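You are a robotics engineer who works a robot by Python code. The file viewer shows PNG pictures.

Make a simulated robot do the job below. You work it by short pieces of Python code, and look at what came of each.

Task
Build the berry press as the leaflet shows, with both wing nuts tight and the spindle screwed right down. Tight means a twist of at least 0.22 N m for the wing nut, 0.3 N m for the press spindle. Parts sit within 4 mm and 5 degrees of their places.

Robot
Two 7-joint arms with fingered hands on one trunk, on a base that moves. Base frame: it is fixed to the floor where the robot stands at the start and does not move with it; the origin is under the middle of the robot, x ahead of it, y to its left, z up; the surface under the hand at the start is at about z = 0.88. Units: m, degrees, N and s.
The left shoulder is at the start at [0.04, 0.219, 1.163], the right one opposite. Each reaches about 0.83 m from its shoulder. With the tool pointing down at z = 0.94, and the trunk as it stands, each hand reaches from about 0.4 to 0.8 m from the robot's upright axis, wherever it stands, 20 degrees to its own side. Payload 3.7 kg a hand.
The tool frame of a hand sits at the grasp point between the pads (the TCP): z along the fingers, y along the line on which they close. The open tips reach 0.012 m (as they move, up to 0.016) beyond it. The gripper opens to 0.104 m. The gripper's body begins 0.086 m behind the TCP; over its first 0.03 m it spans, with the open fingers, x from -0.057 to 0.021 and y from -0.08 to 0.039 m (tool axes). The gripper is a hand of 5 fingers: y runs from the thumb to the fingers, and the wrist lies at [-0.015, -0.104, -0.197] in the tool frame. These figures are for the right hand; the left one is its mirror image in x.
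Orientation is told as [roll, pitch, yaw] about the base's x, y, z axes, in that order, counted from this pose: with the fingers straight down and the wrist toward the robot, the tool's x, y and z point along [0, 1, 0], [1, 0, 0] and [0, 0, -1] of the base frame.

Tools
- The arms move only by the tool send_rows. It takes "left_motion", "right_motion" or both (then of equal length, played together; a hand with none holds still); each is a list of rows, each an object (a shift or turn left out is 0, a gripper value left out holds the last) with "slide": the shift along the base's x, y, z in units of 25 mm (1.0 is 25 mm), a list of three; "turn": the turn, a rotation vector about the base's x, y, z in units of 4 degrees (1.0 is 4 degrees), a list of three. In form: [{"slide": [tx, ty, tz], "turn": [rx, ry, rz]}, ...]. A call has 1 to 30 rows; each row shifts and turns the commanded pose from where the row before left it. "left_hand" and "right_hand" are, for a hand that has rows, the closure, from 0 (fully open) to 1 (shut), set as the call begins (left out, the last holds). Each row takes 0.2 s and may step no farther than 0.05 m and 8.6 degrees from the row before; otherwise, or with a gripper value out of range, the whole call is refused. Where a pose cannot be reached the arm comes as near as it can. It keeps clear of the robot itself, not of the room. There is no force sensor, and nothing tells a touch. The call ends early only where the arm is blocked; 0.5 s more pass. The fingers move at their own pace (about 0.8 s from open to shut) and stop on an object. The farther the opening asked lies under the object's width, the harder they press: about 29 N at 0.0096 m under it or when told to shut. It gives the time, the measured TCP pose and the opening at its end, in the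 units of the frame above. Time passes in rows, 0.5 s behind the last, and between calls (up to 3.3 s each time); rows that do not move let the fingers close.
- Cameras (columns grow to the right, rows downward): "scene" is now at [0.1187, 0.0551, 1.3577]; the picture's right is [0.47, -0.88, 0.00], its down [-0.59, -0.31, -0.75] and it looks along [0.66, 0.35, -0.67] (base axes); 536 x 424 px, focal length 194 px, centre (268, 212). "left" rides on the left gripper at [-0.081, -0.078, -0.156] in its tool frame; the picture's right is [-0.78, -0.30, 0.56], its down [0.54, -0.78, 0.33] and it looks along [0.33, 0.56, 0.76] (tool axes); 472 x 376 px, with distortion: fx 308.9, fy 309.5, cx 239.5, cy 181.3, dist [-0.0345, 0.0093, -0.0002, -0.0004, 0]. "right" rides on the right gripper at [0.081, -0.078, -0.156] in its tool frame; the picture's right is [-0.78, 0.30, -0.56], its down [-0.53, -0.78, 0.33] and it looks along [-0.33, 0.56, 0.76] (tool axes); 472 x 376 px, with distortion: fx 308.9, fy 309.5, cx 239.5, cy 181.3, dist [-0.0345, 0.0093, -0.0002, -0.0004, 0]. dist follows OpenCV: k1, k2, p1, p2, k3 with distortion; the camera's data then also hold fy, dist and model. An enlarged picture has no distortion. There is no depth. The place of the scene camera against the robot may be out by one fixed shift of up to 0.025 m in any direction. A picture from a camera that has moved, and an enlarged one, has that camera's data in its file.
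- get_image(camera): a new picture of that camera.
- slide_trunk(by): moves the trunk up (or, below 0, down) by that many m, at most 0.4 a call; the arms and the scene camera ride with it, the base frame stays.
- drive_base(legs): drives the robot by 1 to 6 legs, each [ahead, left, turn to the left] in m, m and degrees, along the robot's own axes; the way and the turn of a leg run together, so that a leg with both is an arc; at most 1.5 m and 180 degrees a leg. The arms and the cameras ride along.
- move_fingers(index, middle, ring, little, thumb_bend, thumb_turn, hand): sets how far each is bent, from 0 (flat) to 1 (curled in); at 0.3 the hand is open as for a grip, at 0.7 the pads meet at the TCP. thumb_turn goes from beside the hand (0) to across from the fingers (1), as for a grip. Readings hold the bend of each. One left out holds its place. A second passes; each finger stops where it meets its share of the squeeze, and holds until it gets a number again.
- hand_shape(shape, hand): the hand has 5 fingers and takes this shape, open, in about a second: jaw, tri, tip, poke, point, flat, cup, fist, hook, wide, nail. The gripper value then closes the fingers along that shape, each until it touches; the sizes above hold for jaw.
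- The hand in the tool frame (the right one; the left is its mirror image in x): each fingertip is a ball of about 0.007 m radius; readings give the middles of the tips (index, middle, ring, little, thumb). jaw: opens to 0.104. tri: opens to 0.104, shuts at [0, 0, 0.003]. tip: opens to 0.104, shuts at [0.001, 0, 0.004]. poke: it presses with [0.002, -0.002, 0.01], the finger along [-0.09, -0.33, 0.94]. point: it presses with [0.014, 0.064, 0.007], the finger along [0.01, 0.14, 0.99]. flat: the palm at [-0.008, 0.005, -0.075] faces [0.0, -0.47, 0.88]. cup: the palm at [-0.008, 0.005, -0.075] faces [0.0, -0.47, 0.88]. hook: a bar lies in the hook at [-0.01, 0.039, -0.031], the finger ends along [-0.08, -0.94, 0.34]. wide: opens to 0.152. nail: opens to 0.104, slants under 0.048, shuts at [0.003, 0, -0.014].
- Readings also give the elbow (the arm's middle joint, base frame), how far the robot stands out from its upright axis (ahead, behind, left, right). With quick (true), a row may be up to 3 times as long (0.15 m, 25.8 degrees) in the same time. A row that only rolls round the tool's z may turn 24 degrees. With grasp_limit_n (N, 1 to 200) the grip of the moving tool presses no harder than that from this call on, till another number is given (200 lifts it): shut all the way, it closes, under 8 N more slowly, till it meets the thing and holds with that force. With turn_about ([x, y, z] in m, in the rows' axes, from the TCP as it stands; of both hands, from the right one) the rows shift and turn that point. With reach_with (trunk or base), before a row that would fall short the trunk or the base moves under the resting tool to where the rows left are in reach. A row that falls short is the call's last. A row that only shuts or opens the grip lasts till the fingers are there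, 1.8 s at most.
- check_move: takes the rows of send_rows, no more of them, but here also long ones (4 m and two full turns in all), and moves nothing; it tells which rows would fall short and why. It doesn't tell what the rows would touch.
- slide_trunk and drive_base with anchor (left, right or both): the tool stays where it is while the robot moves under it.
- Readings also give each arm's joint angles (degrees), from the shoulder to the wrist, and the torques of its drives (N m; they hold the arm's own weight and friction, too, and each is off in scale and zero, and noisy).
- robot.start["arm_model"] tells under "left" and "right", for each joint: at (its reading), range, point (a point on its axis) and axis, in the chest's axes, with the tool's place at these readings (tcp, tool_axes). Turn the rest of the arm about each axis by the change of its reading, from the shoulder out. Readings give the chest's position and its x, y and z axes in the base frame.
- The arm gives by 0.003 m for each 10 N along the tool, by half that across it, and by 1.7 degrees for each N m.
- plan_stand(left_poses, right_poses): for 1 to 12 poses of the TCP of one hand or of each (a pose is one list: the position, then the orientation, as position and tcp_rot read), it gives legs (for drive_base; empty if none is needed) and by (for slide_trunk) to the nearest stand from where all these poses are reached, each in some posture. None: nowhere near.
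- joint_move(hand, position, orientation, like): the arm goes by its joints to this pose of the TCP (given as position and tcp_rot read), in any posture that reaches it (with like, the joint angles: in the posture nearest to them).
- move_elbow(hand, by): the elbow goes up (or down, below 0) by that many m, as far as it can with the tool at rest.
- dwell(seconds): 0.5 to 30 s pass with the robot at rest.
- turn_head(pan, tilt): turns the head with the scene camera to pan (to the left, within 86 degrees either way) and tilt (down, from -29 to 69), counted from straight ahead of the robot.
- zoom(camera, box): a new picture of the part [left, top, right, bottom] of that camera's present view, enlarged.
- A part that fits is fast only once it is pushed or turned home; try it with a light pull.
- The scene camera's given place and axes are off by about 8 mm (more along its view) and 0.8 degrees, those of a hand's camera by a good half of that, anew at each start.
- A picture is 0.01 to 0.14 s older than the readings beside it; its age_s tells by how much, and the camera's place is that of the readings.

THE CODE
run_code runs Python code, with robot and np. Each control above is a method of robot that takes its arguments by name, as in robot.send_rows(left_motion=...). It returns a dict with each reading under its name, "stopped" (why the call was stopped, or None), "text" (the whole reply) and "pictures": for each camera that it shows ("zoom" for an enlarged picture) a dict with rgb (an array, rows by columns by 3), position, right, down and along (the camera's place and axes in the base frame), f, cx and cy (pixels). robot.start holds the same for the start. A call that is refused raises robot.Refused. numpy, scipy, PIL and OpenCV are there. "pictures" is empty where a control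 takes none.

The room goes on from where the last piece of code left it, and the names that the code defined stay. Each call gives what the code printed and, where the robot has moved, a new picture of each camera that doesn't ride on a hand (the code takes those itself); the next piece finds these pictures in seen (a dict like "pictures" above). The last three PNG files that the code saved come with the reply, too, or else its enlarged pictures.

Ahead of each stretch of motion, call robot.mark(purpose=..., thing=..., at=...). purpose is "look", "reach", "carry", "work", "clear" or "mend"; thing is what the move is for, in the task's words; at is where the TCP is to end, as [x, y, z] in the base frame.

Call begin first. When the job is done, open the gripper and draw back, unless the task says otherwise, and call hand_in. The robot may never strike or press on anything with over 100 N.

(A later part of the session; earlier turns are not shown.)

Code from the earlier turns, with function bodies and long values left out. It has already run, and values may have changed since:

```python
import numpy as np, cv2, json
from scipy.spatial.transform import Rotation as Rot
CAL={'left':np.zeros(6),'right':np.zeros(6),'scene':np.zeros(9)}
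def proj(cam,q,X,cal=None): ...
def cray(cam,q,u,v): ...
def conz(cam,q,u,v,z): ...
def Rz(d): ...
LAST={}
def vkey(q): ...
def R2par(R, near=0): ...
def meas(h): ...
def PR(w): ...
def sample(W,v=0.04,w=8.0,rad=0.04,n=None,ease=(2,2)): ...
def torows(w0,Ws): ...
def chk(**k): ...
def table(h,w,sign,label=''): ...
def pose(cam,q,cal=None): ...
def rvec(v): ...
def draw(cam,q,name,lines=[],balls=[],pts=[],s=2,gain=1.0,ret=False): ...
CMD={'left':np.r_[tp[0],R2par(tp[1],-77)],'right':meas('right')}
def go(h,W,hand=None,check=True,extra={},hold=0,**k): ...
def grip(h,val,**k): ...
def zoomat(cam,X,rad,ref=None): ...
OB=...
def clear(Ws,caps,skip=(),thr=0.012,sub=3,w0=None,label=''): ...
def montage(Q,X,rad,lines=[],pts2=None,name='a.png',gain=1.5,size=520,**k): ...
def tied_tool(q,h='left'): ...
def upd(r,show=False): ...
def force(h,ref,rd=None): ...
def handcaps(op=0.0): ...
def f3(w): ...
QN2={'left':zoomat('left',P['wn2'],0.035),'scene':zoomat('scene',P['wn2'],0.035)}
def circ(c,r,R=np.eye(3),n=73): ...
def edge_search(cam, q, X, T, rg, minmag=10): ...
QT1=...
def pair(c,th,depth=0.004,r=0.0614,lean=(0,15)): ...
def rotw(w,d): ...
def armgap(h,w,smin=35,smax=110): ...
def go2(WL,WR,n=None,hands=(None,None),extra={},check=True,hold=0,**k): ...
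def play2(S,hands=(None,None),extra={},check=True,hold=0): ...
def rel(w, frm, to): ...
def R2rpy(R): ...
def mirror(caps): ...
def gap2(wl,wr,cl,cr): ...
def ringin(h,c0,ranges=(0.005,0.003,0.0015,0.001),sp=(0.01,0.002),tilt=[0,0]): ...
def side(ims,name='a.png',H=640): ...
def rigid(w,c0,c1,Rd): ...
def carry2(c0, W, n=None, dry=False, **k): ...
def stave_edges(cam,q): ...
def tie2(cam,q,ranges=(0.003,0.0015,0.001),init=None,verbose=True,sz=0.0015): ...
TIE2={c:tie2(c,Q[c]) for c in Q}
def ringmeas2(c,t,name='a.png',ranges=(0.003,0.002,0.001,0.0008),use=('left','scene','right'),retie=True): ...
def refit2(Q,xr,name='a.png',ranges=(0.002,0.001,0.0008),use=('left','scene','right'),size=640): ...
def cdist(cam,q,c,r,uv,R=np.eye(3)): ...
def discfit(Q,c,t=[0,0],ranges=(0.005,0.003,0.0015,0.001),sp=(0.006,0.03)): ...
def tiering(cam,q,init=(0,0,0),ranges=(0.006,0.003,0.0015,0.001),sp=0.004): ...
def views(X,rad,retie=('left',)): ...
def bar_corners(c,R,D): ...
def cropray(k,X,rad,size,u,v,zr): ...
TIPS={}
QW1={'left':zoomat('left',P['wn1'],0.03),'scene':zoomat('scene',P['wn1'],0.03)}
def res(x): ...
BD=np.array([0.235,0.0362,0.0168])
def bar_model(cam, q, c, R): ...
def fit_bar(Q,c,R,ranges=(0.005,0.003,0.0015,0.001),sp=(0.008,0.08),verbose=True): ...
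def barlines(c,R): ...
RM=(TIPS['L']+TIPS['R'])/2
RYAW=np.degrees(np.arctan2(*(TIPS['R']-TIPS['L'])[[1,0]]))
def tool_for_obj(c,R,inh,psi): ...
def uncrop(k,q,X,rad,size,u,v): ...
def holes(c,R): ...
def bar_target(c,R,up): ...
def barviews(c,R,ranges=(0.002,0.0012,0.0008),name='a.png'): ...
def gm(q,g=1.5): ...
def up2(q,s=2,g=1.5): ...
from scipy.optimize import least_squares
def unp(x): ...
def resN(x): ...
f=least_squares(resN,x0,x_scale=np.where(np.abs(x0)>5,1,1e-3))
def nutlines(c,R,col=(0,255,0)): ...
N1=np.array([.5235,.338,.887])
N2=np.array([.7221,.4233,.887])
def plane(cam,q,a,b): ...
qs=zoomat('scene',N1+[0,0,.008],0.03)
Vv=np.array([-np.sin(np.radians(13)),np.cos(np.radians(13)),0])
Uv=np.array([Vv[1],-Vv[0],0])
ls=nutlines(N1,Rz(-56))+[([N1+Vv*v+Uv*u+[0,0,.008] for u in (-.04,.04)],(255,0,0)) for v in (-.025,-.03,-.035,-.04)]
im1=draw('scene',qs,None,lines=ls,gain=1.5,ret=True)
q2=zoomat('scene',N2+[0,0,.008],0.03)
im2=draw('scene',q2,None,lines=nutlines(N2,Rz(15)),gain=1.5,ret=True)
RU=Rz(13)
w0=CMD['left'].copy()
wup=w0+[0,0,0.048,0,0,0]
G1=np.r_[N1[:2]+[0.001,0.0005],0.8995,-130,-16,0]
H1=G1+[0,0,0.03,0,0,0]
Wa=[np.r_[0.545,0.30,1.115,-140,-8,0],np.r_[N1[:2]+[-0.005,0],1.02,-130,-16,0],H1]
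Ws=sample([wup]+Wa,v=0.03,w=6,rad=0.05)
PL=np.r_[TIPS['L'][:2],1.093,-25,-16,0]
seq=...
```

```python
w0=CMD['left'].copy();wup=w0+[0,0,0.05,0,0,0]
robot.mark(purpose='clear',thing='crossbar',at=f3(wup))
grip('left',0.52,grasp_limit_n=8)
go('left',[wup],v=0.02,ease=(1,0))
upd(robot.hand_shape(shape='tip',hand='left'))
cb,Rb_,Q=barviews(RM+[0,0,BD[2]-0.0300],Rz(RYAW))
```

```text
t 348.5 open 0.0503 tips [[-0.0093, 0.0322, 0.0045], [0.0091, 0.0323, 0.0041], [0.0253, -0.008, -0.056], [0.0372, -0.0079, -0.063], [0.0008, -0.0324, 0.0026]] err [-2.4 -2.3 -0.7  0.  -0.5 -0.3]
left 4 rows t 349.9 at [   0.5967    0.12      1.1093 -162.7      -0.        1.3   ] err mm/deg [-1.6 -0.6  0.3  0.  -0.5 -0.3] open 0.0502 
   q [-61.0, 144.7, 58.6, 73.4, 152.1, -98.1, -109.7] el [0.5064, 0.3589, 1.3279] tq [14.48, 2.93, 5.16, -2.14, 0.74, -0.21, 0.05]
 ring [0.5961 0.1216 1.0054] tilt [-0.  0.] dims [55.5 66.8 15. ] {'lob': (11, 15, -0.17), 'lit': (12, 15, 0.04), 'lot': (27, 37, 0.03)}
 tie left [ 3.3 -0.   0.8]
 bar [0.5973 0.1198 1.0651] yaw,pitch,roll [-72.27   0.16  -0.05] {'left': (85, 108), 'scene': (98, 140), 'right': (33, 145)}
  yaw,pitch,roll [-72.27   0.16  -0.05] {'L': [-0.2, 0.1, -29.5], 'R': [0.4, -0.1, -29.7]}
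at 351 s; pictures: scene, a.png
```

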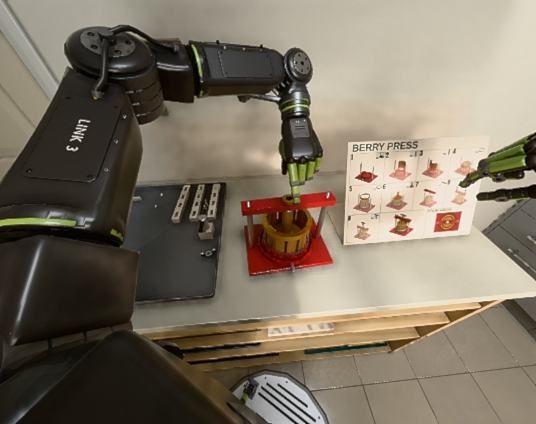

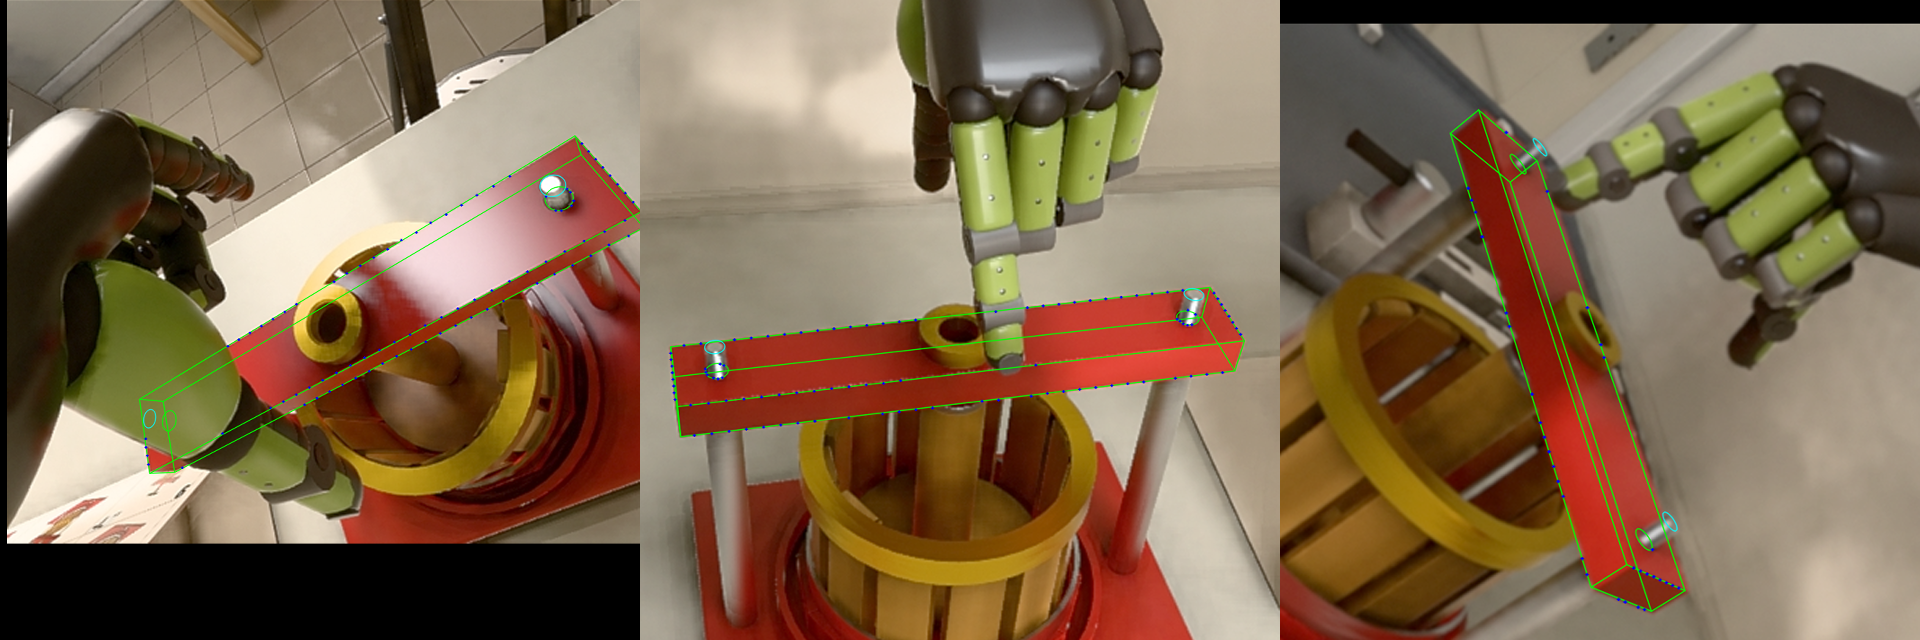

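```python
G1=np.r_[N1[:2]+[0.001,0.0005],0.8995,-130,-18,0];H1=G1+[-0.002,-0.001,0.024,0,0,0]
Wa=[np.r_[0.545,0.30,1.115,-140,-8,0],np.r_[N1[:2]+[-0.008,-0.002],1.01,-130,-18,0],H1]
Ws=sample([CMD['left']]+Wa,v=0.03,w=6,rad=0.05)
clear(Ws,handcaps(0.0135),w0=CMD['left'],thr=0.02,label='to nut')
robot.mark(purpose='reach',thing='wing nut',at=f3(G1))
go('left',Wa,hand=0.74,v=0.03,w=6,rad=0.05,ease=(2,3))
print(LAST['left_fingertips'])
Q={k:zoomat(k,N1+[0,0,0.015],0.04) for k in ('left','scene')}
CAL[vkey(Q['scene'])]=np.r_[TIE2['scene'],0,0,0]
def tipballs(h,q=None,idx=(0,4)):
    p,R=tied_tool(q,h) if q is not None else PR(meas(h))
    return [(p+R@np.array(LAST[h+'_fingertips'][i]),0.007) for i in idx]
montage(Q,N1+[0,0,0.015],0.04,lines=nutlines(N1,Rz(-56)),balls=tipballs('left',Q['left']),size=900)
```

```text
to nut near (mm,row,part): {'handle': (8.7, 14.3, 11.0), 'wn1': (1.7, 15.0, 2.0), 'rim': (14.7, 15.0, 2.0)}
left 16 rows t 355.3 at [   0.5203    0.3365    0.9249 -130.5346  -18.5995   -0.422 ] err mm/deg [-2.2 -1.   1.4 -0.5 -0.6 -0.4] open 0.0278 
   q [-42.1, 72.2, 36.3, 112.9, 114.5, -78.5, -107.7] el [0.298, 0.59, 1.1313] tq [3.9, 9.65, 5.14, 1.65, 0.88, 0.2, 0.06]
[[0.0002, 0.0214, 0.0041], [0.0091, -0.004, -0.0471], [0.0251, -0.0076, -0.0543], [0.0351, -0.0084, -0.0626], [0.0001, -0.0207, 0.0028]]
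at 355 s; pictures: scene, a.png
```

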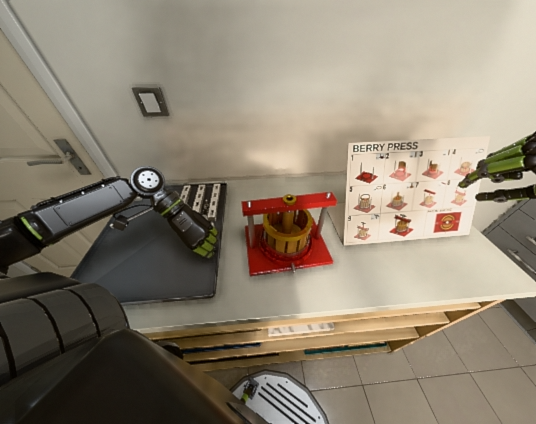

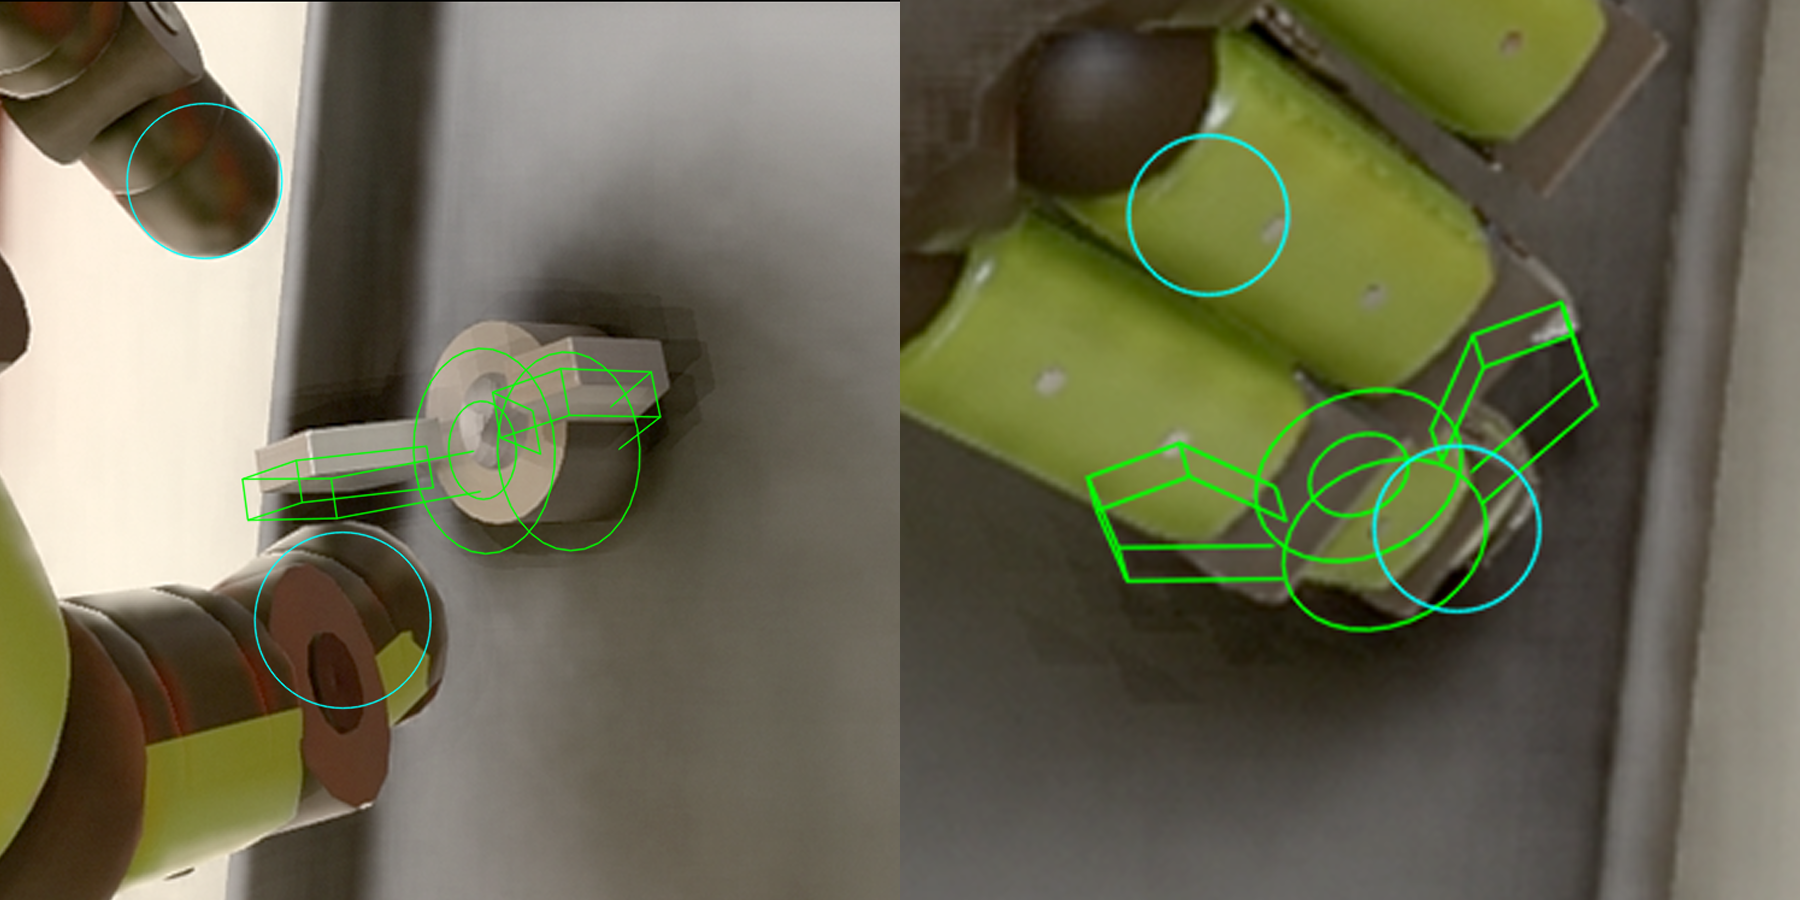

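```python
WO=np.array([(.007,.011),(.013,.0218),(.021,.0218),(.021,.0108),(.0085,.003)])
def nut_inside(Y,e=0.00015):
    r=np.hypot(Y[...,0],Y[...,1]);z=Y[...,2];x=np.abs(Y[...,0])
    hub=(r<.009-e)&(r>.0043+e)&(z>e)&(z<.011-e)
    w=(np.abs(Y[...,1])<.0019-e)
    poly=np.vstack([WO,[(.007,.003)]])
    for a,b in zip(poly,np.roll(poly,-1,0)):
        t=(b-a)/np.linalg.norm(b-a);w&=((x-a[0])*t[1]-(z-a[1])*t[0])>e
    return hub|w
def nut_edges(cl):
    X=[];T=[]
    def seg(a,b,st=0.0015):
        a,b=np.array(a,float),np.array(b,float);L=np.linalg.norm(b-a);n=max(1,int(L/st))
        for s in (np.arange(n)+.5)/n*0.8+0.1: X.append(a+(b-a)*s);T.append((b-a)/L)
    for z,r in ((0,.009),(.011,.009),(.011,.0043)):
        for a in np.linspace(0,2*np.pi,36 if r>.005 else 16,endpoint=False):
            if r>.005 and z>0 and abs(np.sin(a))*r<.0028: continue
            X.append([r*np.cos(a),r*np.sin(a),z]);T.append([-np.sin(a),np.cos(a),0])
    a0=np.arctan2(cl[1],cl[0]);da=np.arccos(.009/max(np.hypot(*cl[:2]),.01))
    for a in (a0+da,a0-da): seg([.009*np.cos(a),.009*np.sin(a),0],[.009*np.cos(a),.009*np.sin(a),.011])
    for s in (1,-1):
        for b in (1,-1):
            for p,q in zip(WO[:-1],WO[1:]): seg([s*p[0],b*.0019,p[1]],[s*q[0],b*.0019,q[1]])
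        for p in WO[1:4]: seg([s*p[0],.0019,p[1]],[s*p[0],-.0019,p[1]],0.0012)
    return np.array(X),np.array(T)
def occ_hand(Xw,pc,hp,infl=0.001):
    # hp: list of (p,R,caps)
    d=pc-Xw;d/=np.linalg.norm(d,axis=1)[:,None];Y=Xw[:,None]+d[:,None]*np.arange(0.003,0.15,0.003)[None,:,None];bad=np.zeros(len(Xw),bool)
    for p,R,caps in hp:
        Z=(Y-p)@R
        for a,b,r in caps:
            a,b=np.array(a),np.array(b);ab=b-a;t=np.clip((Z-a)@ab/max(ab@ab,1e-12),0,1);bad|=(np.linalg.norm(Z-a-t[...,None]*ab,axis=2)<r+infl).any(1)
    return bad
def fit_obj(Q,c,R,edges,inside,hp=None,ranges=(0.003,0.0015,0.0008,0.0005),sp=(0.004,0.004,0.004,0.1,0.1,0.1),extra=None,minmag=7,label='obj'):
    c0,R0=c.copy(),R.copy()
    for rg in ranges:
        O=[]
        for key,q in Q.items():
            cam=key.rstrip('0123456789');pc=pose(cam,q)[0];cl=R.T@(pc-c);X,T=edges(cl);d=cl-X;d/=np.linalg.norm(d,axis=1)[:,None]
            ok=~inside(X[:,None]+d[:,None]*np.arange(0.0005,0.09,0.0005)[None,:,None]).any(1)
            if hp: ok&=~occ_hand(c+X@R.T,pc,[(p,Rr,cp[:13] if cam=='left' else cp) for p,Rr,cp in hp])
            if extra: ok&=~extra(c+X@R.T,pc)
            X,T=X[ok],T[ok]
            if len(X)==0: continue
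            E=edge_search(cam,q,c+X@R.T,T@R.T,rg,minmag=minmag)
            if E: O.append((cam,q,X[[e[0] for e in E]],np.array([e[1] for e in E]),np.array([e[2] for e in E]),np.linalg.norm(pose(cam,q)[0]-c)/q['f']))
        rr=lambda x:[((proj(cam,q,c+x[:3]+X@(rvec(x[3:])@R).T)-uv)*nn).sum(1)*s for cam,q,X,uv,nn,s in O]
        e0=np.r_[c-c0,Rot.from_matrix(R@R0.T).as_rotvec()];pr=np.array(sp)
        s=least_squares(lambda x:np.r_[np.concatenate(rr(x))/max(0.00012,rg/6),(x+e0)/pr,(x+e0)/pr*0],np.zeros(6),loss='cauchy',x_scale=[1e-3]*3+[1e-2]*3) if False else None
        def fun(x):
            r=np.concatenate(rr(x))/max(0.00012,rg/6);return np.r_[np.sign(r)*np.sqrt(np.log1p(r*r)),(x+e0)/pr]
        s=least_squares(fun,np.zeros(6),x_scale=[1e-3]*3+[1e-2]*3);r=rr(s.x);c=c+s.x[:3];R=rvec(s.x[3:])@R
    P2={o[0]:list(o[3][np.abs(ri)<0.0003]) for o,ri in zip(O,r)}
    print(' ',label,np.round(c,4),'yaw %.1f'%np.degrees(np.arctan2(R[1,0],R[0,0])),'axis tilt',np.round(np.degrees(R[:2,2]),1),{o[0]:(int((np.abs(ri)<0.0003).sum()),len(ri)) for o,ri in zip(O,r)})
    return c,R,P2
def hp_left(q=None):
    p,R=tied_tool(q) if q is not None else PR(meas('left'));return [(p,R,handcaps(LAST['left_opening']/2))]
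c0=N1+ (conz('left',Q['left'],*uncrop('left',Q['left'],N1+[0,0,0.015],0.04,900,496,422),0.898)-N1)*[1,1,0]
n1,Rn1,P2=fit_obj({'left':Q['left']},c0,Rz(-56),nut_edges,nut_inside,hp_left(Q['left']),ranges=(0.001,0.0007,0.0005),sp=(.003,.003,.003,.005,.005,.1),label='nut')
pt,Rt=tied_tool(Q['left']);print('tool (cam)',np.round(pt,4),'nut in tool',np.round(Rt.T@(n1-pt),4))
montage({'left':Q['left']},N1+[0,0,0.015],0.04,lines=nutlines(n1,Rn1),pts2=P2,balls=tipballs('left',Q['left']),size=900)
```

```text
nut [0.5211 0.3372 0.8856] yaw -56.0 axis tilt [ 0.2 -0.2] {'left': (149, 162)}
tool (cam) [0.5188 0.335  0.9241] nut in tool [-0.0119 -0.003   0.0367]
at 355 s; pictures: a.png
```

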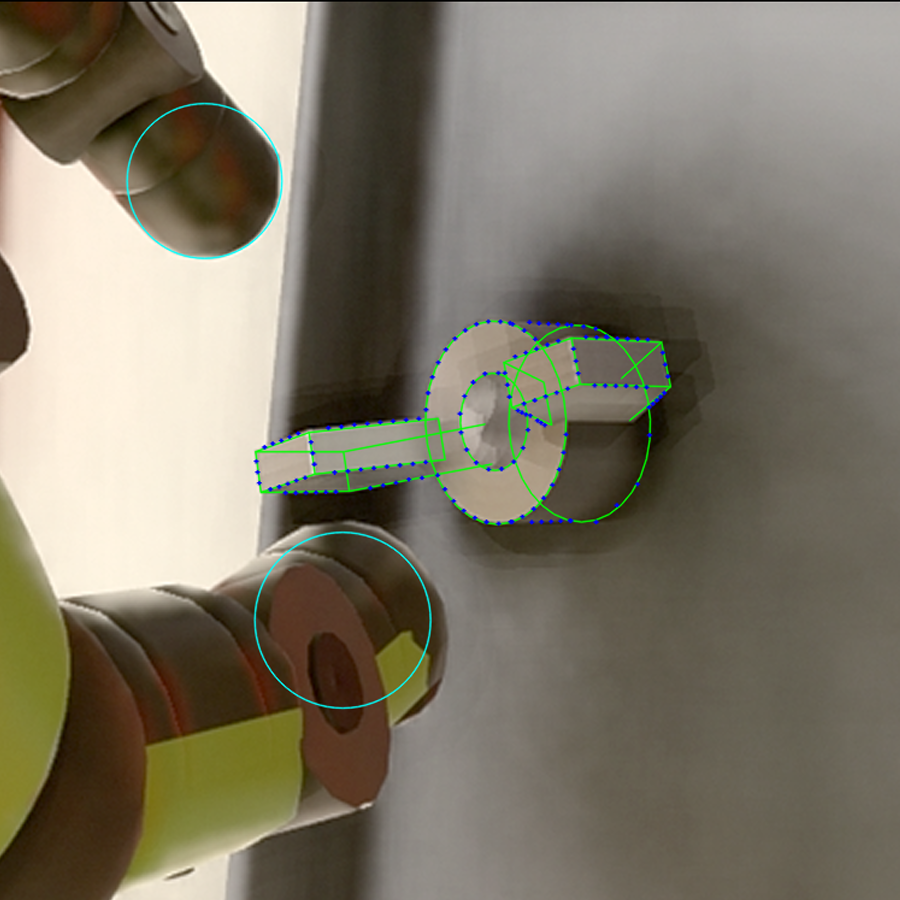

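```python
d=n1+[0,0,0.0092]-(pt+Rt@[0,0.0003,0.0035]);print(np.round(d*1e3,1))
ref=dict(LAST);w0=CMD['left'].copy();G1=w0+np.r_[d,0,0,0]
robot.mark(purpose='reach',thing='wing nut',at=f3(G1))
go('left',[G1+[0,0,0.014,0,0,0],G1],v=0.007,rad=0.008,ease=(1,2))
print('F',np.round(force('left',ref),1),LAST['left_fingertips'])
def nutview(c,R,cams=('left',),rad=0.035,sp=(.002,.002,.002,.05,.05,.1),ranges=(0.0015,0.001,0.0006),name='a.png',retie=False,size=640,extra=None):
    Q={k:zoomat(k,c+R@[0,0,0.01],rad) for k in cams}
    for k in cams:
        if k!='left' or retie: CAL[vkey(Q[k])]=np.r_[TIE2[k],0,0,0]
    c,R,P2=fit_obj(Q,c,R,nut_edges,nut_inside,hp_left(Q.get('left')),ranges=ranges,sp=sp,label='nut',extra=extra)
    if 'left' in Q:
        pt,Rt=tied_tool(Q['left']);print('  tool (cam)',np.round(pt,4),'nut in tool',np.round(Rt.T@(c-pt),4),'axis',np.round(Rt.T@R[:,2],3),'pinch-nut',np.round((pt+Rt@np.mean([LAST['left_fingertips'][0],LAST['left_fingertips'][4]],0)-c)*1e3,1))
    montage(Q,c+R@[0,0,0.01],rad,lines=nutlines(c,R),pts2=P2,balls=tipballs('left',Q.get('left')),size=size,name=name);return c,R,Q
n1,Rn1,Q=nutview(n1,Rn1,sp=(.002,.002,.002,.005,.005,.1),size=800)
```

```text
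[  1.6   3.2 -26. ]
left 6 rows t 357.0 at [   0.5232    0.3403    0.8977 -129.8998  -18.3997   -0.3162] err mm/deg [-0.9 -0.4  0.2  0.1 -0.4 -0.3] open 0.0278 
   q [-41.4, 72.3, 30.8, 110.6, 113.6, -74.9, -111.2] el [0.2952, 0.5901, 1.1284] tq [2.91, 8.58, 5.71, 1.91, 0.72, 0.03, 0.09]
F [-0.4  1.1  0.2] [[0.0002, 0.0214, 0.0041], [0.0091, -0.004, -0.0471], [0.0251, -0.0076, -0.0543], [0.0351, -0.0084, -0.0626], [0.0001, -0.0207, 0.0028]]
  nut [0.5213 0.3372 0.8857] yaw -56.1 axis tilt [ 0.2 -0.1] {'left': (154, 162)}
  tool (cam) [0.521  0.3384 0.8972] nut in tool [-0.0028  0.0008  0.0113] axis [ 0.321 -0.006 -0.947] pinch-nut [0.5 0.1 8.3]
at 357 s; pictures: scene, a.png
```

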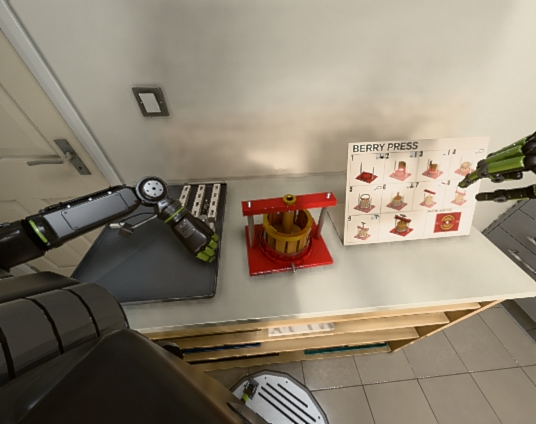

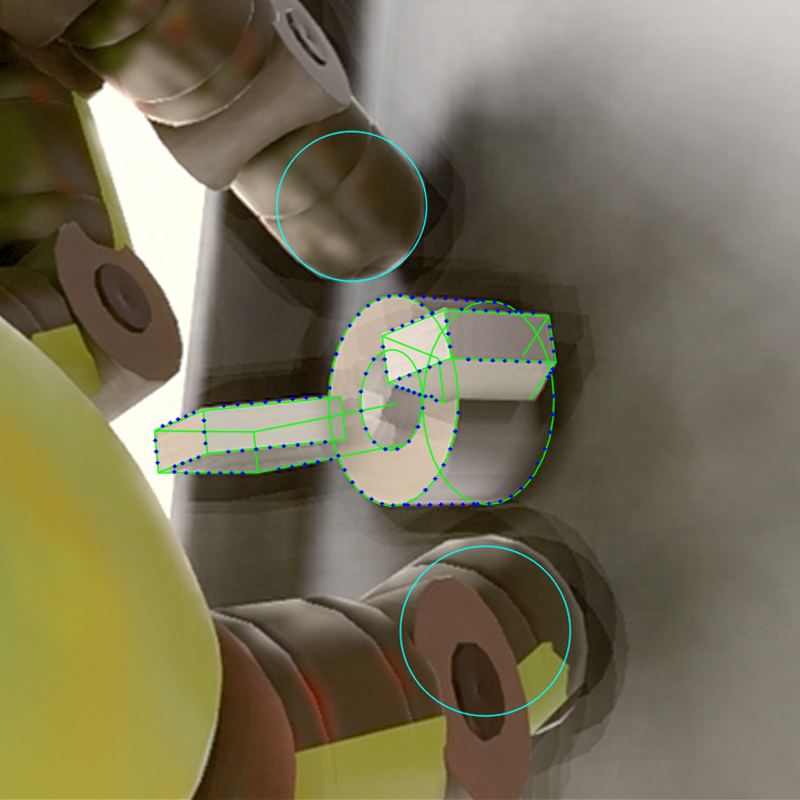

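```python
grip('left',1.0,grasp_limit_n=8)
n1b,Rn1b,Q=nutview(n1,Rn1,size=700)
w0=CMD['left'].copy()
robot.mark(purpose='carry',thing='wing nut',at=[0.567,0.215,1.095])
go('left',[w0+[-0.001,-0.0005,0.025,0,0,0]],v=0.008,ease=(1,0))
n1c,Rn1c,Q=nutview(n1b+[-0.001,-0.0005,0.025],Rn1b,size=700,name='b.png',ranges=(0.0025,0.0015,0.001,0.0006))
```

```text
t 358.5 open 0.0143 tips [[-0.0002, 0.0137, 0.0041], [0.0091, -0.0038, -0.0518], [0.0248, -0.007, -0.0598], [0.0359, -0.0065, -0.0661], [0.0001, -0.0141, 0.0033]] err [-2.3 -1.5 -1.   0.1 -0.4 -0.3]
  nut [0.5226 0.3379 0.8847] yaw -59.0 axis tilt [-0.3 -1.7] {'left': (98, 119)}
  tool (cam) [0.5217 0.3389 0.896 ] nut in tool [-0.0024  0.0003  0.0111] axis [ 0.332  0.021 -0.943] pinch-nut [0.2 0.4 7.8]
left 4 rows t 359.6 at [   0.5211    0.3395    0.9218 -129.8998  -18.3997   -0.3162] err mm/deg [-2.  -0.7 -0.7  0.1 -0.4 -0.3] open 0.0142 
   q [-41.4, 71.2, 36.1, 112.5, 113.8, -79.2, -107.8] el [0.2915, 0.5887, 1.1257] tq [3.42, 9.34, 5.55, 1.59, 0.94, 0.2, 0.08]
  nut [0.5219 0.3386 0.9122] yaw -58.0 axis tilt [ 0.1 -1.4] {'left': (129, 139)}
  tool (cam) [0.5211 0.3391 0.9231] nut in tool [-0.0027 -0.0001  0.0107] axis [ 0.335  0.013 -0.942] pinch-nut [ 0.4 -0.4  7.7]
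at 360 s; pictures: scene, a.png, b.png
```

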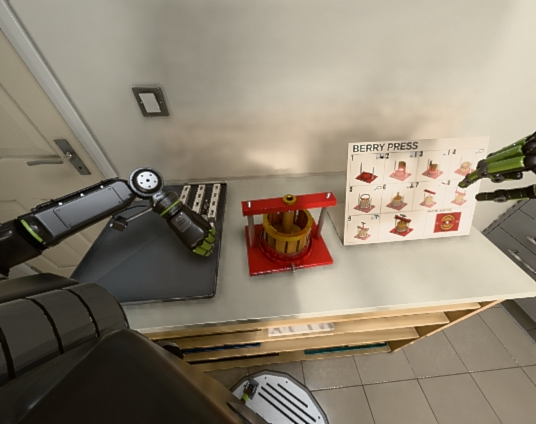

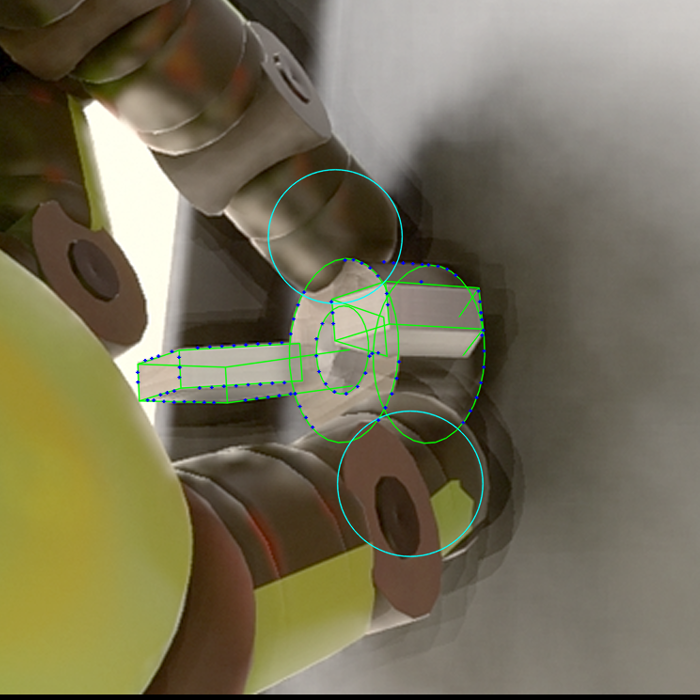

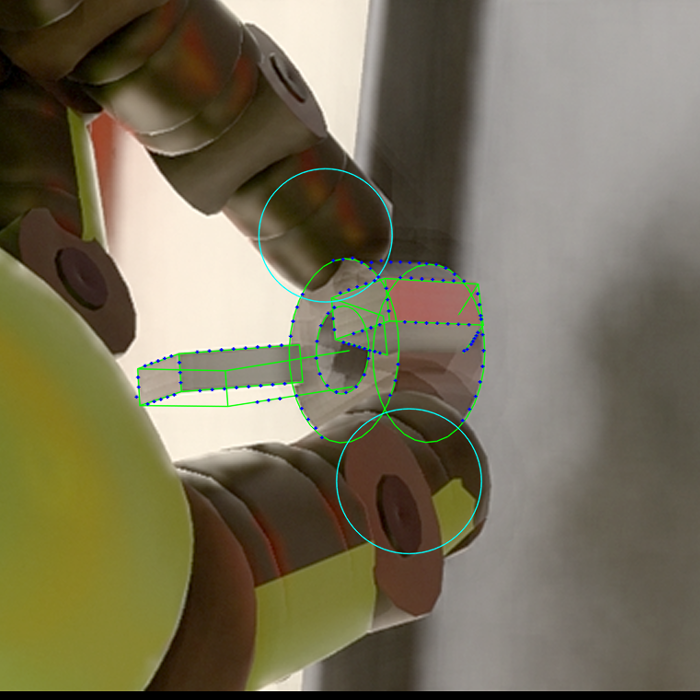

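```python
pt,Rt=tied_tool(Q['left']);NREL=(Rt.T@(n1c-pt),Rt.T@Rn1c)
def tool_for_nut(c,yaw,rel,near):
    R=Rz(yaw)@rel[1].T;return np.r_[c-R@rel[0],R2par(R,near)]
del OB['wn1']
for yaw in (80,65,50,35,20,-20,-60,-80,-100,-115,-130):
    w=tool_for_nut(TIPS['L']+[0,0,.006],yaw,NREL,yaw-72);table('left',w,-1,'%d %s'%(yaw,np.round(w[3:],0)))
for y0 in (65,50,35):
    wh=tool_for_nut(TIPS['L']+[0,0,.006],y0,NREL,y0-72)
    Wa=[np.r_[0.512,0.325,1.01,-120,-18,0],np.r_[0.53,0.28,1.125,-70,-18,0],wh+[0,0,0.025,-4,0,0],wh]
    Ws=sample([CMD['left']]+Wa,v=0.06,w=14,rad=0.04)
    seq=list(Ws)+[tool_for_nut(TIPS['L'],y,NREL,y-72) for y in range(y0,-131,-15)]
    print(y0,len(Ws),len(seq),chk(left_motion=torows(CMD['left'],seq))[:600])
```

```text
80 [  8. -20.   1.]   .   .   .   .   .   .   .   8  13   2   .   .   . |   .   .   .   .   .   .   .   8  12   2   .   .   .
65 [ -7. -20.   1.]   .   .   .   .   .   .   4   8   8   .   .   .   . |   .   .   .   .   .   .   .   8   8   5   .   .   .
50 [-22. -20.   1.]   .   .   .   .   .   4   5   5   2   .   .   .   . |   .   .   .   .   .   .   .   5   5   5   .   .   .
35 [-37. -20.   1.]   .   .   .   .   3   3   3   3   .   .   .   .   . |   .   .   .   .   .   .   3   3   3   3   .   .   .
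20 [-52. -20.   1.]   .   .   .   4   4   4   4   .   .   .   .   .   . |   .   .   .   .   .   .   4   4   4   4   .   .   .
-20 [-92. -20.   1.]   .   .   7  16  16  16   .   .   .   .   .   .   . |   .   .   .   .   .   .  16  16  16   .   .   .   .
-60 [-132.  -20.    1.]   .   .   .  10  21  32  29   .   .   .   .   .   . |   .   .   .   .   .   .  17  17   3   .   .   .   .
-80 [-152.  -20.    1.]   .   .   .   .  10  19  25   9   .   .   .   .   . |   .   .   .   .   .   .   1  15   3   .   .   .   .
-100 [-172.  -20.    1.]   .   .   .   .   .   7  14  15   .   .   .   .   . |   .   .   .   .   .   .   .  14   6   .   .   .   .
-115 [-187.  -20.    1.]   .   .   .   .   .   .   5  11   5   .   .   .   . |   .   .   .   .   .   .   .   9  10   1   .   .   .
-130 [-202.  -20.    1.]   .   .   .   .   .   .   .   4   9   .   .   .   . |   .   .   .   .   .   .   .   4   9   1   .   .   .
65 12 26 every row is in reach
left fingertips at the last pose, as now bent (base frame): [[0.551, 0.219, 1.085], [0.572, 0.223, 1.142], [0.57, 0.212, 1.155], [0.568, 0.203, 1.165], [0.577, 0.209, 1.085]]
50 11 24 every row is in reach
left fingertips at the last pose, as now bent (base frame): [[0.552, 0.219, 1.084], [0.572, 0.223, 1.142], [0.571, 0.211, 1.155], [0.568, 0.203, 1.164], [0.578, 0.209, 1.085]]
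35 10 22 every row is in reach
left fingertips at the last pose, as now bent (base frame): [[0.552, 0.219, 1.085], [0.572, 0.223, 1.142], [0.571, 0.212, 1.155], [0.568, 0.203, 1.165], [0.578, 0.209, 1.085]]
at 360 s; pictures: scene
```

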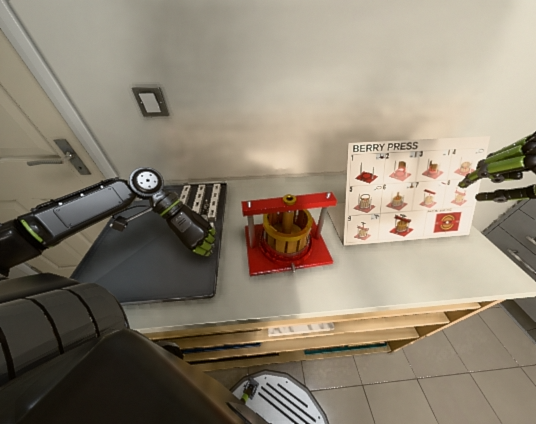

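```python
YAW0=65
wh=tool_for_nut(TIPS['L']+[0,0,.007],YAW0,NREL,YAW0-72)
Wa=[np.r_[0.512,0.325,1.01,-120,-18,0],np.r_[0.53,0.28,1.125,-70,-18,0],wh+[0,0,0.025,-6,0,0],wh]
Ws=sample([CMD['left']]+Wa,v=0.03,w=7.5,rad=0.04,ease=(2,3))
nutcaps=lambda rel:[(tuple(rel[0]+rel[1]@a),tuple(rel[0]+rel[1]@b),r) for a,b,r in (([-.017,0,.016],[.017,0,.016],.007),([0,0,.007],[0,0,.007],.011))]
clear(Ws,handcaps(0.007)+nutcaps(NREL),w0=CMD['left'],thr=0.02,label='carry')
robot.mark(purpose='carry',thing='wing nut',at=f3(wh))
go('left',Wa,v=0.03,w=7.5,rad=0.04,ease=(2,3))
print(LAST['chest position'])
p,R=PR(meas('left'));nc,nR=p+R@NREL[0],R@NREL[1]
Q={k:zoomat(k,TIPS['L'],0.04) for k in ('left','scene','right')}
for k in ('scene','right'): CAL[vkey(Q[k])]=np.r_[TIE2[k],0,0,0]
def rodlines(n):
    T=TIPS[n];return [(circ(T,0.0028),(0,255,255)),(circ(T-[0,0,.0012],0.004),(0,255,255)),(circ(T-[0,0,.0128],0.0046),(0,255,255))]
montage(Q,TIPS['L'],0.04,lines=nutlines(nc,nR)+rodlines('L')+barlines(cb,Rb_),size=640)
```

```text
carry near (mm,row,part): {'rodL': (4.1, 21.0, 21.0), 'table': (19.5, 0.0, 21.0), 'handle': (11.0, 0.0, 11.0), 'bar': (15.9, 21.0, 21.0), 'rim': (17.8, 0.0, 2.0)}
left 21 rows t 364.4 at [  0.5641   0.2142   1.0963  -7.0626 -20.5      0.1068] err mm/deg [-2.7  0.3  0.2 -0.3 -0.9 -0.7] open 0.0142 
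   q [-45.1, 126.6, 60.0, 135.1, 75.4, -95.3, 82.4] el [0.457, 0.4602, 1.3367] tq [9.5, 3.93, 4.85, -1.43, -0.85, -0.23, 0.03]
[0.1059, 0.1007, 1.2028]
at 364 s; pictures: scene, a.png
```

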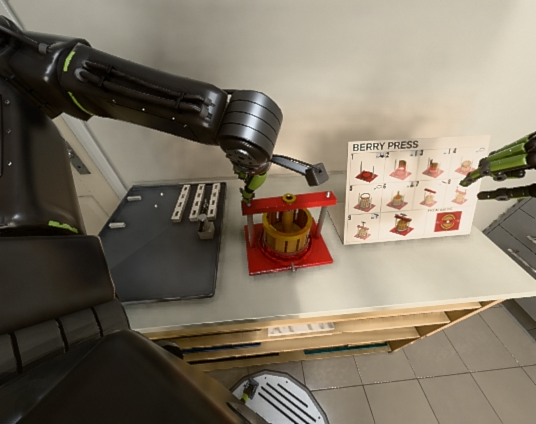

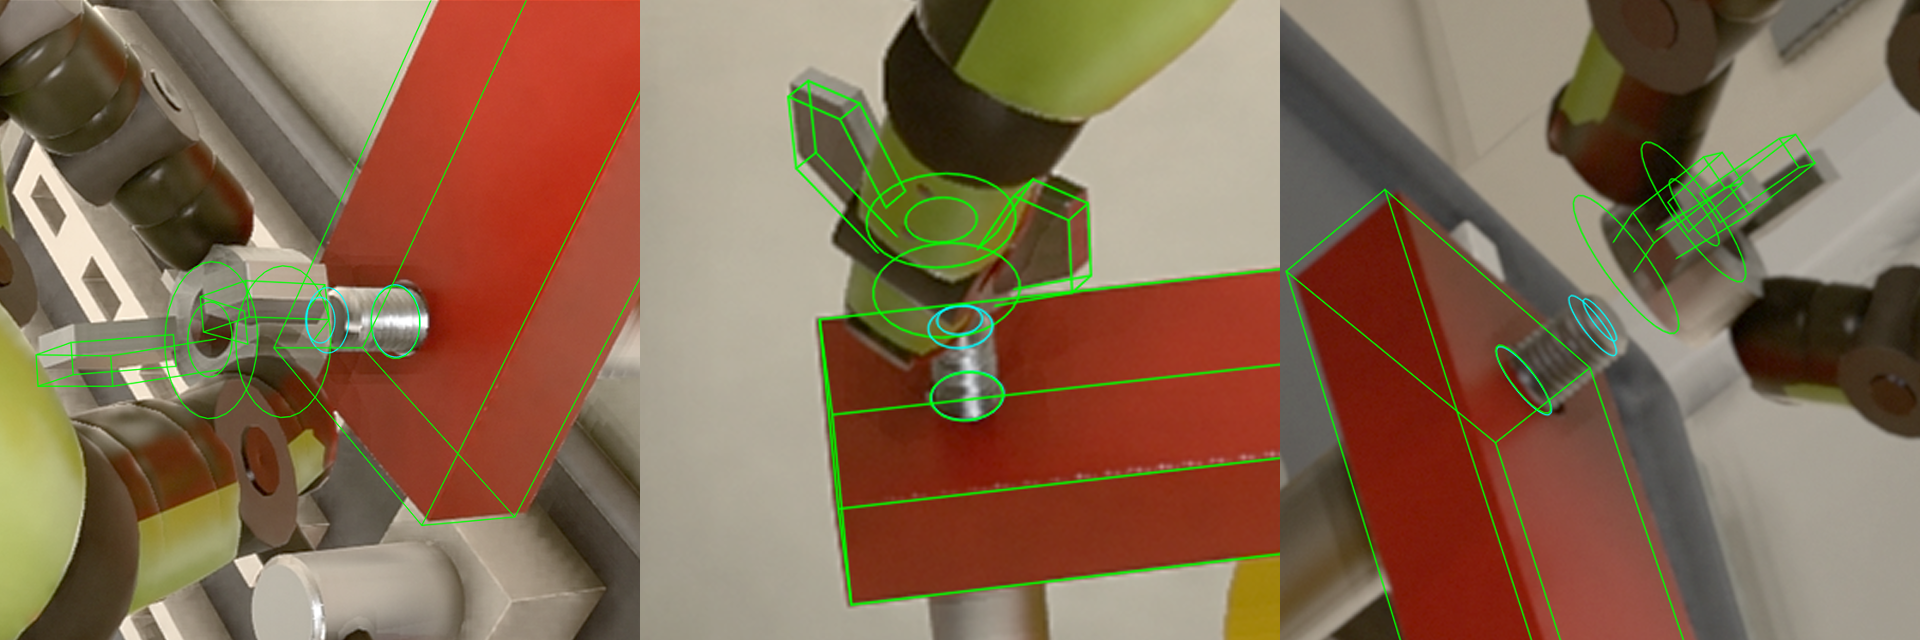

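```python
def rod_edges(n):
    sg=-1 if n=='L' else 1
    def edges(cl):
        X=[];T=[]
        def seg(a,b,st=0.002):
            a,b=np.array(a,float),np.array(b,float);L=np.linalg.norm(b-a);k=max(1,int(L/st))
            for s in (np.arange(k)+.5)/k*0.9+0.05: X.append(a+(b-a)*s);T.append((b-a)/L)
        a0=np.arctan2(cl[1],cl[0]);da=np.arccos(.004/np.hypot(*cl[:2]))
        for a in (a0+da,a0-da): seg([.004*np.cos(a),.004*np.sin(a),-.002],[.004*np.cos(a),.004*np.sin(a),-.011],0.0006)
        zt,zb,hw,xe=-.0128,-.0296,.0181,sg*.0175
        for b in (1,-1):
            for z in (zt,zb): seg([xe,b*hw,z],[-sg*.03,b*hw,z],.003)
            seg([xe,b*hw,zt],[xe,b*hw,zb],.003)
        for z in (zt,zb): seg([xe,hw,z],[xe,-hw,z],.003)
        return np.array(X),np.array(T)
    def inside(Y,e=0.0002):
        return ((np.abs(Y[...,1])<.0181-e)&(Y[...,0]*sg<.0175-e)&(Y[...,2]<-.0128-e)&(Y[...,2]>-.0296+e))|((np.hypot(Y[...,0],Y[...,1])<.004-e)&(Y[...,2]<0))
    return edges,inside
def nut_occ(c,R):
    def f(Xw,pc):
        d=pc-Xw;d/=np.linalg.norm(d,axis=1)[:,None];Y=Xw[:,None]+d[:,None]*np.arange(0.0,0.06,0.001)[None,:,None]
        return nut_inside((Y-c)@R,e=-0.0012).any(1)
    return f
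TIE3={}
def tierod(cam,q,n,nc,nR,ranges=(0.003,0.0015,0.0008),init=None):
    d0=np.array(TIE3.get((cam,n),TIE2[cam]) if init is None else init);CAL[vkey(q)]=np.r_[d0,0,0,0];e,i=rod_edges(n)
    p,R=tied_tool(q) if cam=='left' else PR(meas('left'))
    import io,contextlib
    with contextlib.redirect_stdout(io.StringIO()):
        c,R,P2=fit_obj({cam:q},TIPS[n].copy(),Rz(RYAW),e,i,[(p,R,handcaps(LAST['left_opening']/2))],ranges=ranges,sp=(.002,.002,.002,.002,.002,.002),extra=nut_occ(nc,nR) if nc is not None else None)
    d=d0+TIPS[n]-c;CAL[vkey(q)]=np.r_[d,0,0,0];TIE3[(cam,n)]=d;print('  tie',cam,np.round(d*1e3,1),len(P2[cam]),end=';');return P2[cam]
def nutrod(n,nc,nR,cams=('left','scene','right'),ranges=(0.003,0.0015,0.001,0.0006),tr=(0.003,0.0015,0.0008),sp=(.003,.003,.003,.05,.05,.1),name='a.png',inhand=True,rad=0.035):
    Q={k:zoomat(k,TIPS[n],0.04) for k in cams};PT={k:tierod(k,Q[k],n,nc,nR,ranges=tr) for k in cams};print()
    if inhand:
        p,R=tied_tool(Q['left']);nc,nR=p+R@NREL[0],R@NREL[1]
    nc,nR,P2=fit_obj(Q,nc,nR,nut_edges,nut_inside,hp_left(Q.get('left')),ranges=ranges,sp=sp,label='nut')
    print('  nut bottom - rod tip (mm)',np.round((nc-TIPS[n])*1e3,2))
    if 'left' in Q:
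        p,R=tied_tool(Q['left']);print('  in tool',np.round(R.T@(nc-p)*1e3,1),'axis',np.round(R.T@nR[:,2],3),'tool-CMD',np.round((p-CMD['left'][:3])*1e3,1))
    montage(Q,TIPS[n],rad,lines=nutlines(nc,nR)+rodlines(n),pts2={k:PT[k]+P2.get(k,[]) for k in cams},size=640,name=name);return nc,nR,Q
TIE3[('left','L')]=np.array([0.0,-0.001,0.0])
nc,nR,Q=nutrod('L',nc,nR)
```

```text
tie left [0.6 1.  0.4] 63;  tie scene [ 5.4  0.7 -5. ] 47;  tie right [ 4.1 -3.5  0.6] 66;
  nut [0.567  0.2158 1.085 ] yaw 64.7 axis tilt [ 0.5 -0.8] {'left': (132, 144), 'scene': (17, 57), 'right': (92, 131)}
  nut bottom - rod tip (mm) [-0.04  0.8   6.86]
  in tool [-2.2  0.3 11.4] axis [ 0.339  0.013 -0.941] tool-CMD [-0.4  0.   0.3]
at 364 s; pictures: a.png
```

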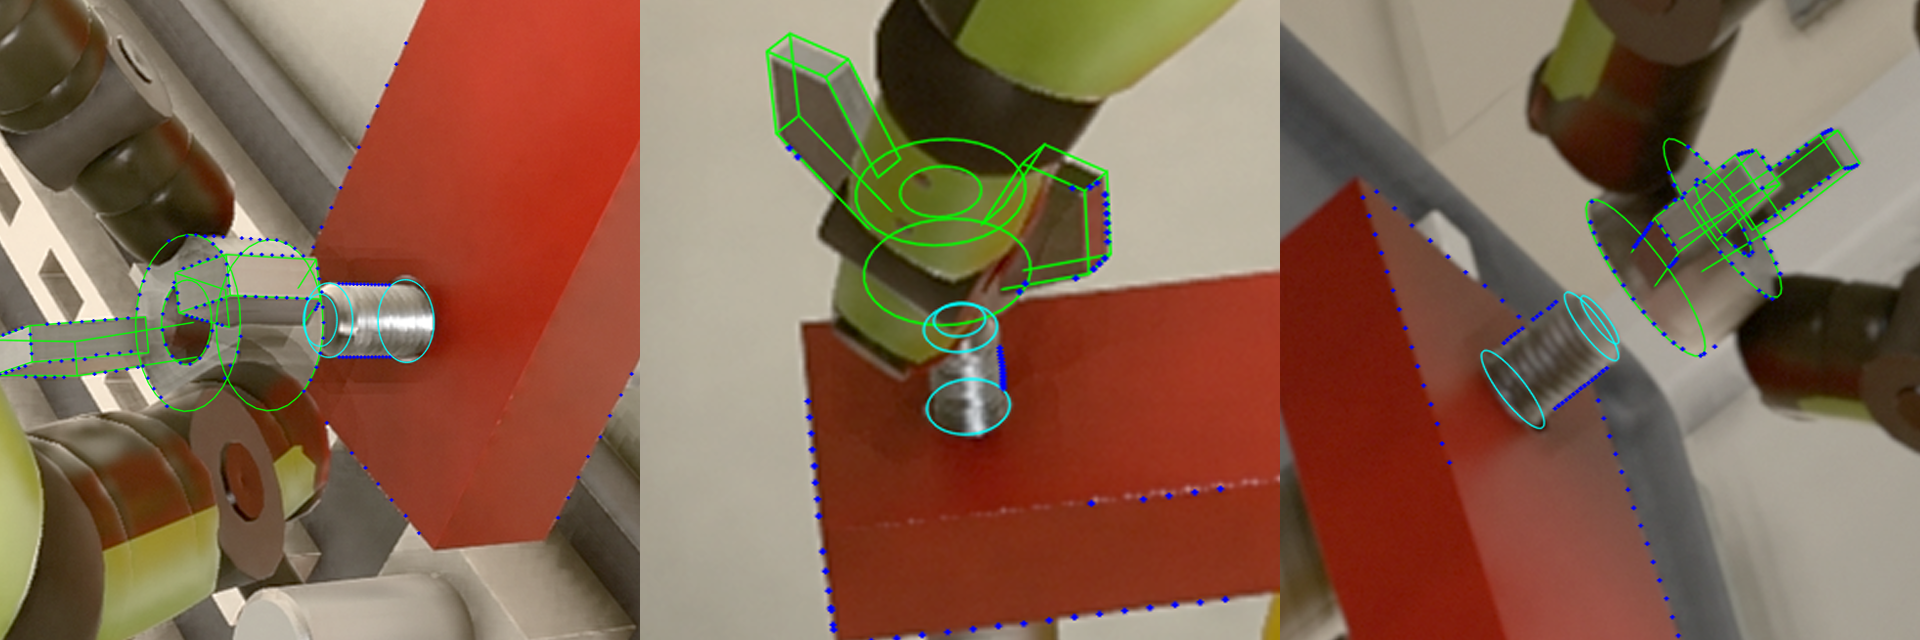

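```python
TIE3[('scene','L')]=TIE3[('scene','L')]-(lambda v:v*((TIE3[('scene','L')]-TIE2['scene'])@v))((TIPS['L']-pose('scene',Q['scene'])[0])/np.linalg.norm(TIPS['L']-pose('scene',Q['scene'])[0]))
ref=dict(LAST);w0=CMD['left'].copy()
w1=w0+[0,-0.0006,-0.004,0,0,0];w2=w0+[0,-0.0006,-0.0085,0,0,0]
robot.mark(purpose='carry',thing='wing nut',at=f3(w2))
go('left',[w1,w2],v=0.002,rad=0.002,ease=(0,1))
print('F',np.round(force('left',ref),1))
nc,nR,Q=nutrod('L',nc+[0,-0.0006,-0.008],nR,tr=(0.0015,0.0008),ranges=(0.0015,0.001,0.0006))
```

```text
left 5 rows t 365.9 at [  0.5634   0.2128   1.0876  -7.2    -20.5      0.    ] err mm/deg [-3.4 -0.5  0.  -0.4 -0.9 -0.8] open 0.0142 
   q [-46.1, 126.8, 59.1, 135.5, 73.9, -94.7, 83.5] el [0.454, 0.4595, 1.3349] tq [8.9, 4.01, 4.63, -1.74, -0.9, -0.19, 0.14]
F [ 1.2 -0.  -1.5]
  tie left [ 0.2  1.8 -1.7] 30;  tie scene [ 1.4 -0.7 -0.8] 40;  tie right [ 4.2 -3.6  0.6] 56;
  nut [0.5669 0.2154 1.0761] yaw 65.5 axis tilt [ 1.8 -2.2] {'left': (73, 125), 'scene': (36, 59), 'right': (100, 142)}
  nut bottom - rod tip (mm) [-0.1   0.41 -1.99]
  in tool [-2.4 -0.  11. ] axis [ 0.32   0.04  -0.946] tool-CMD [-0.2  0.5 -0.3]
at 366 s; pictures: scene, a.png
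```

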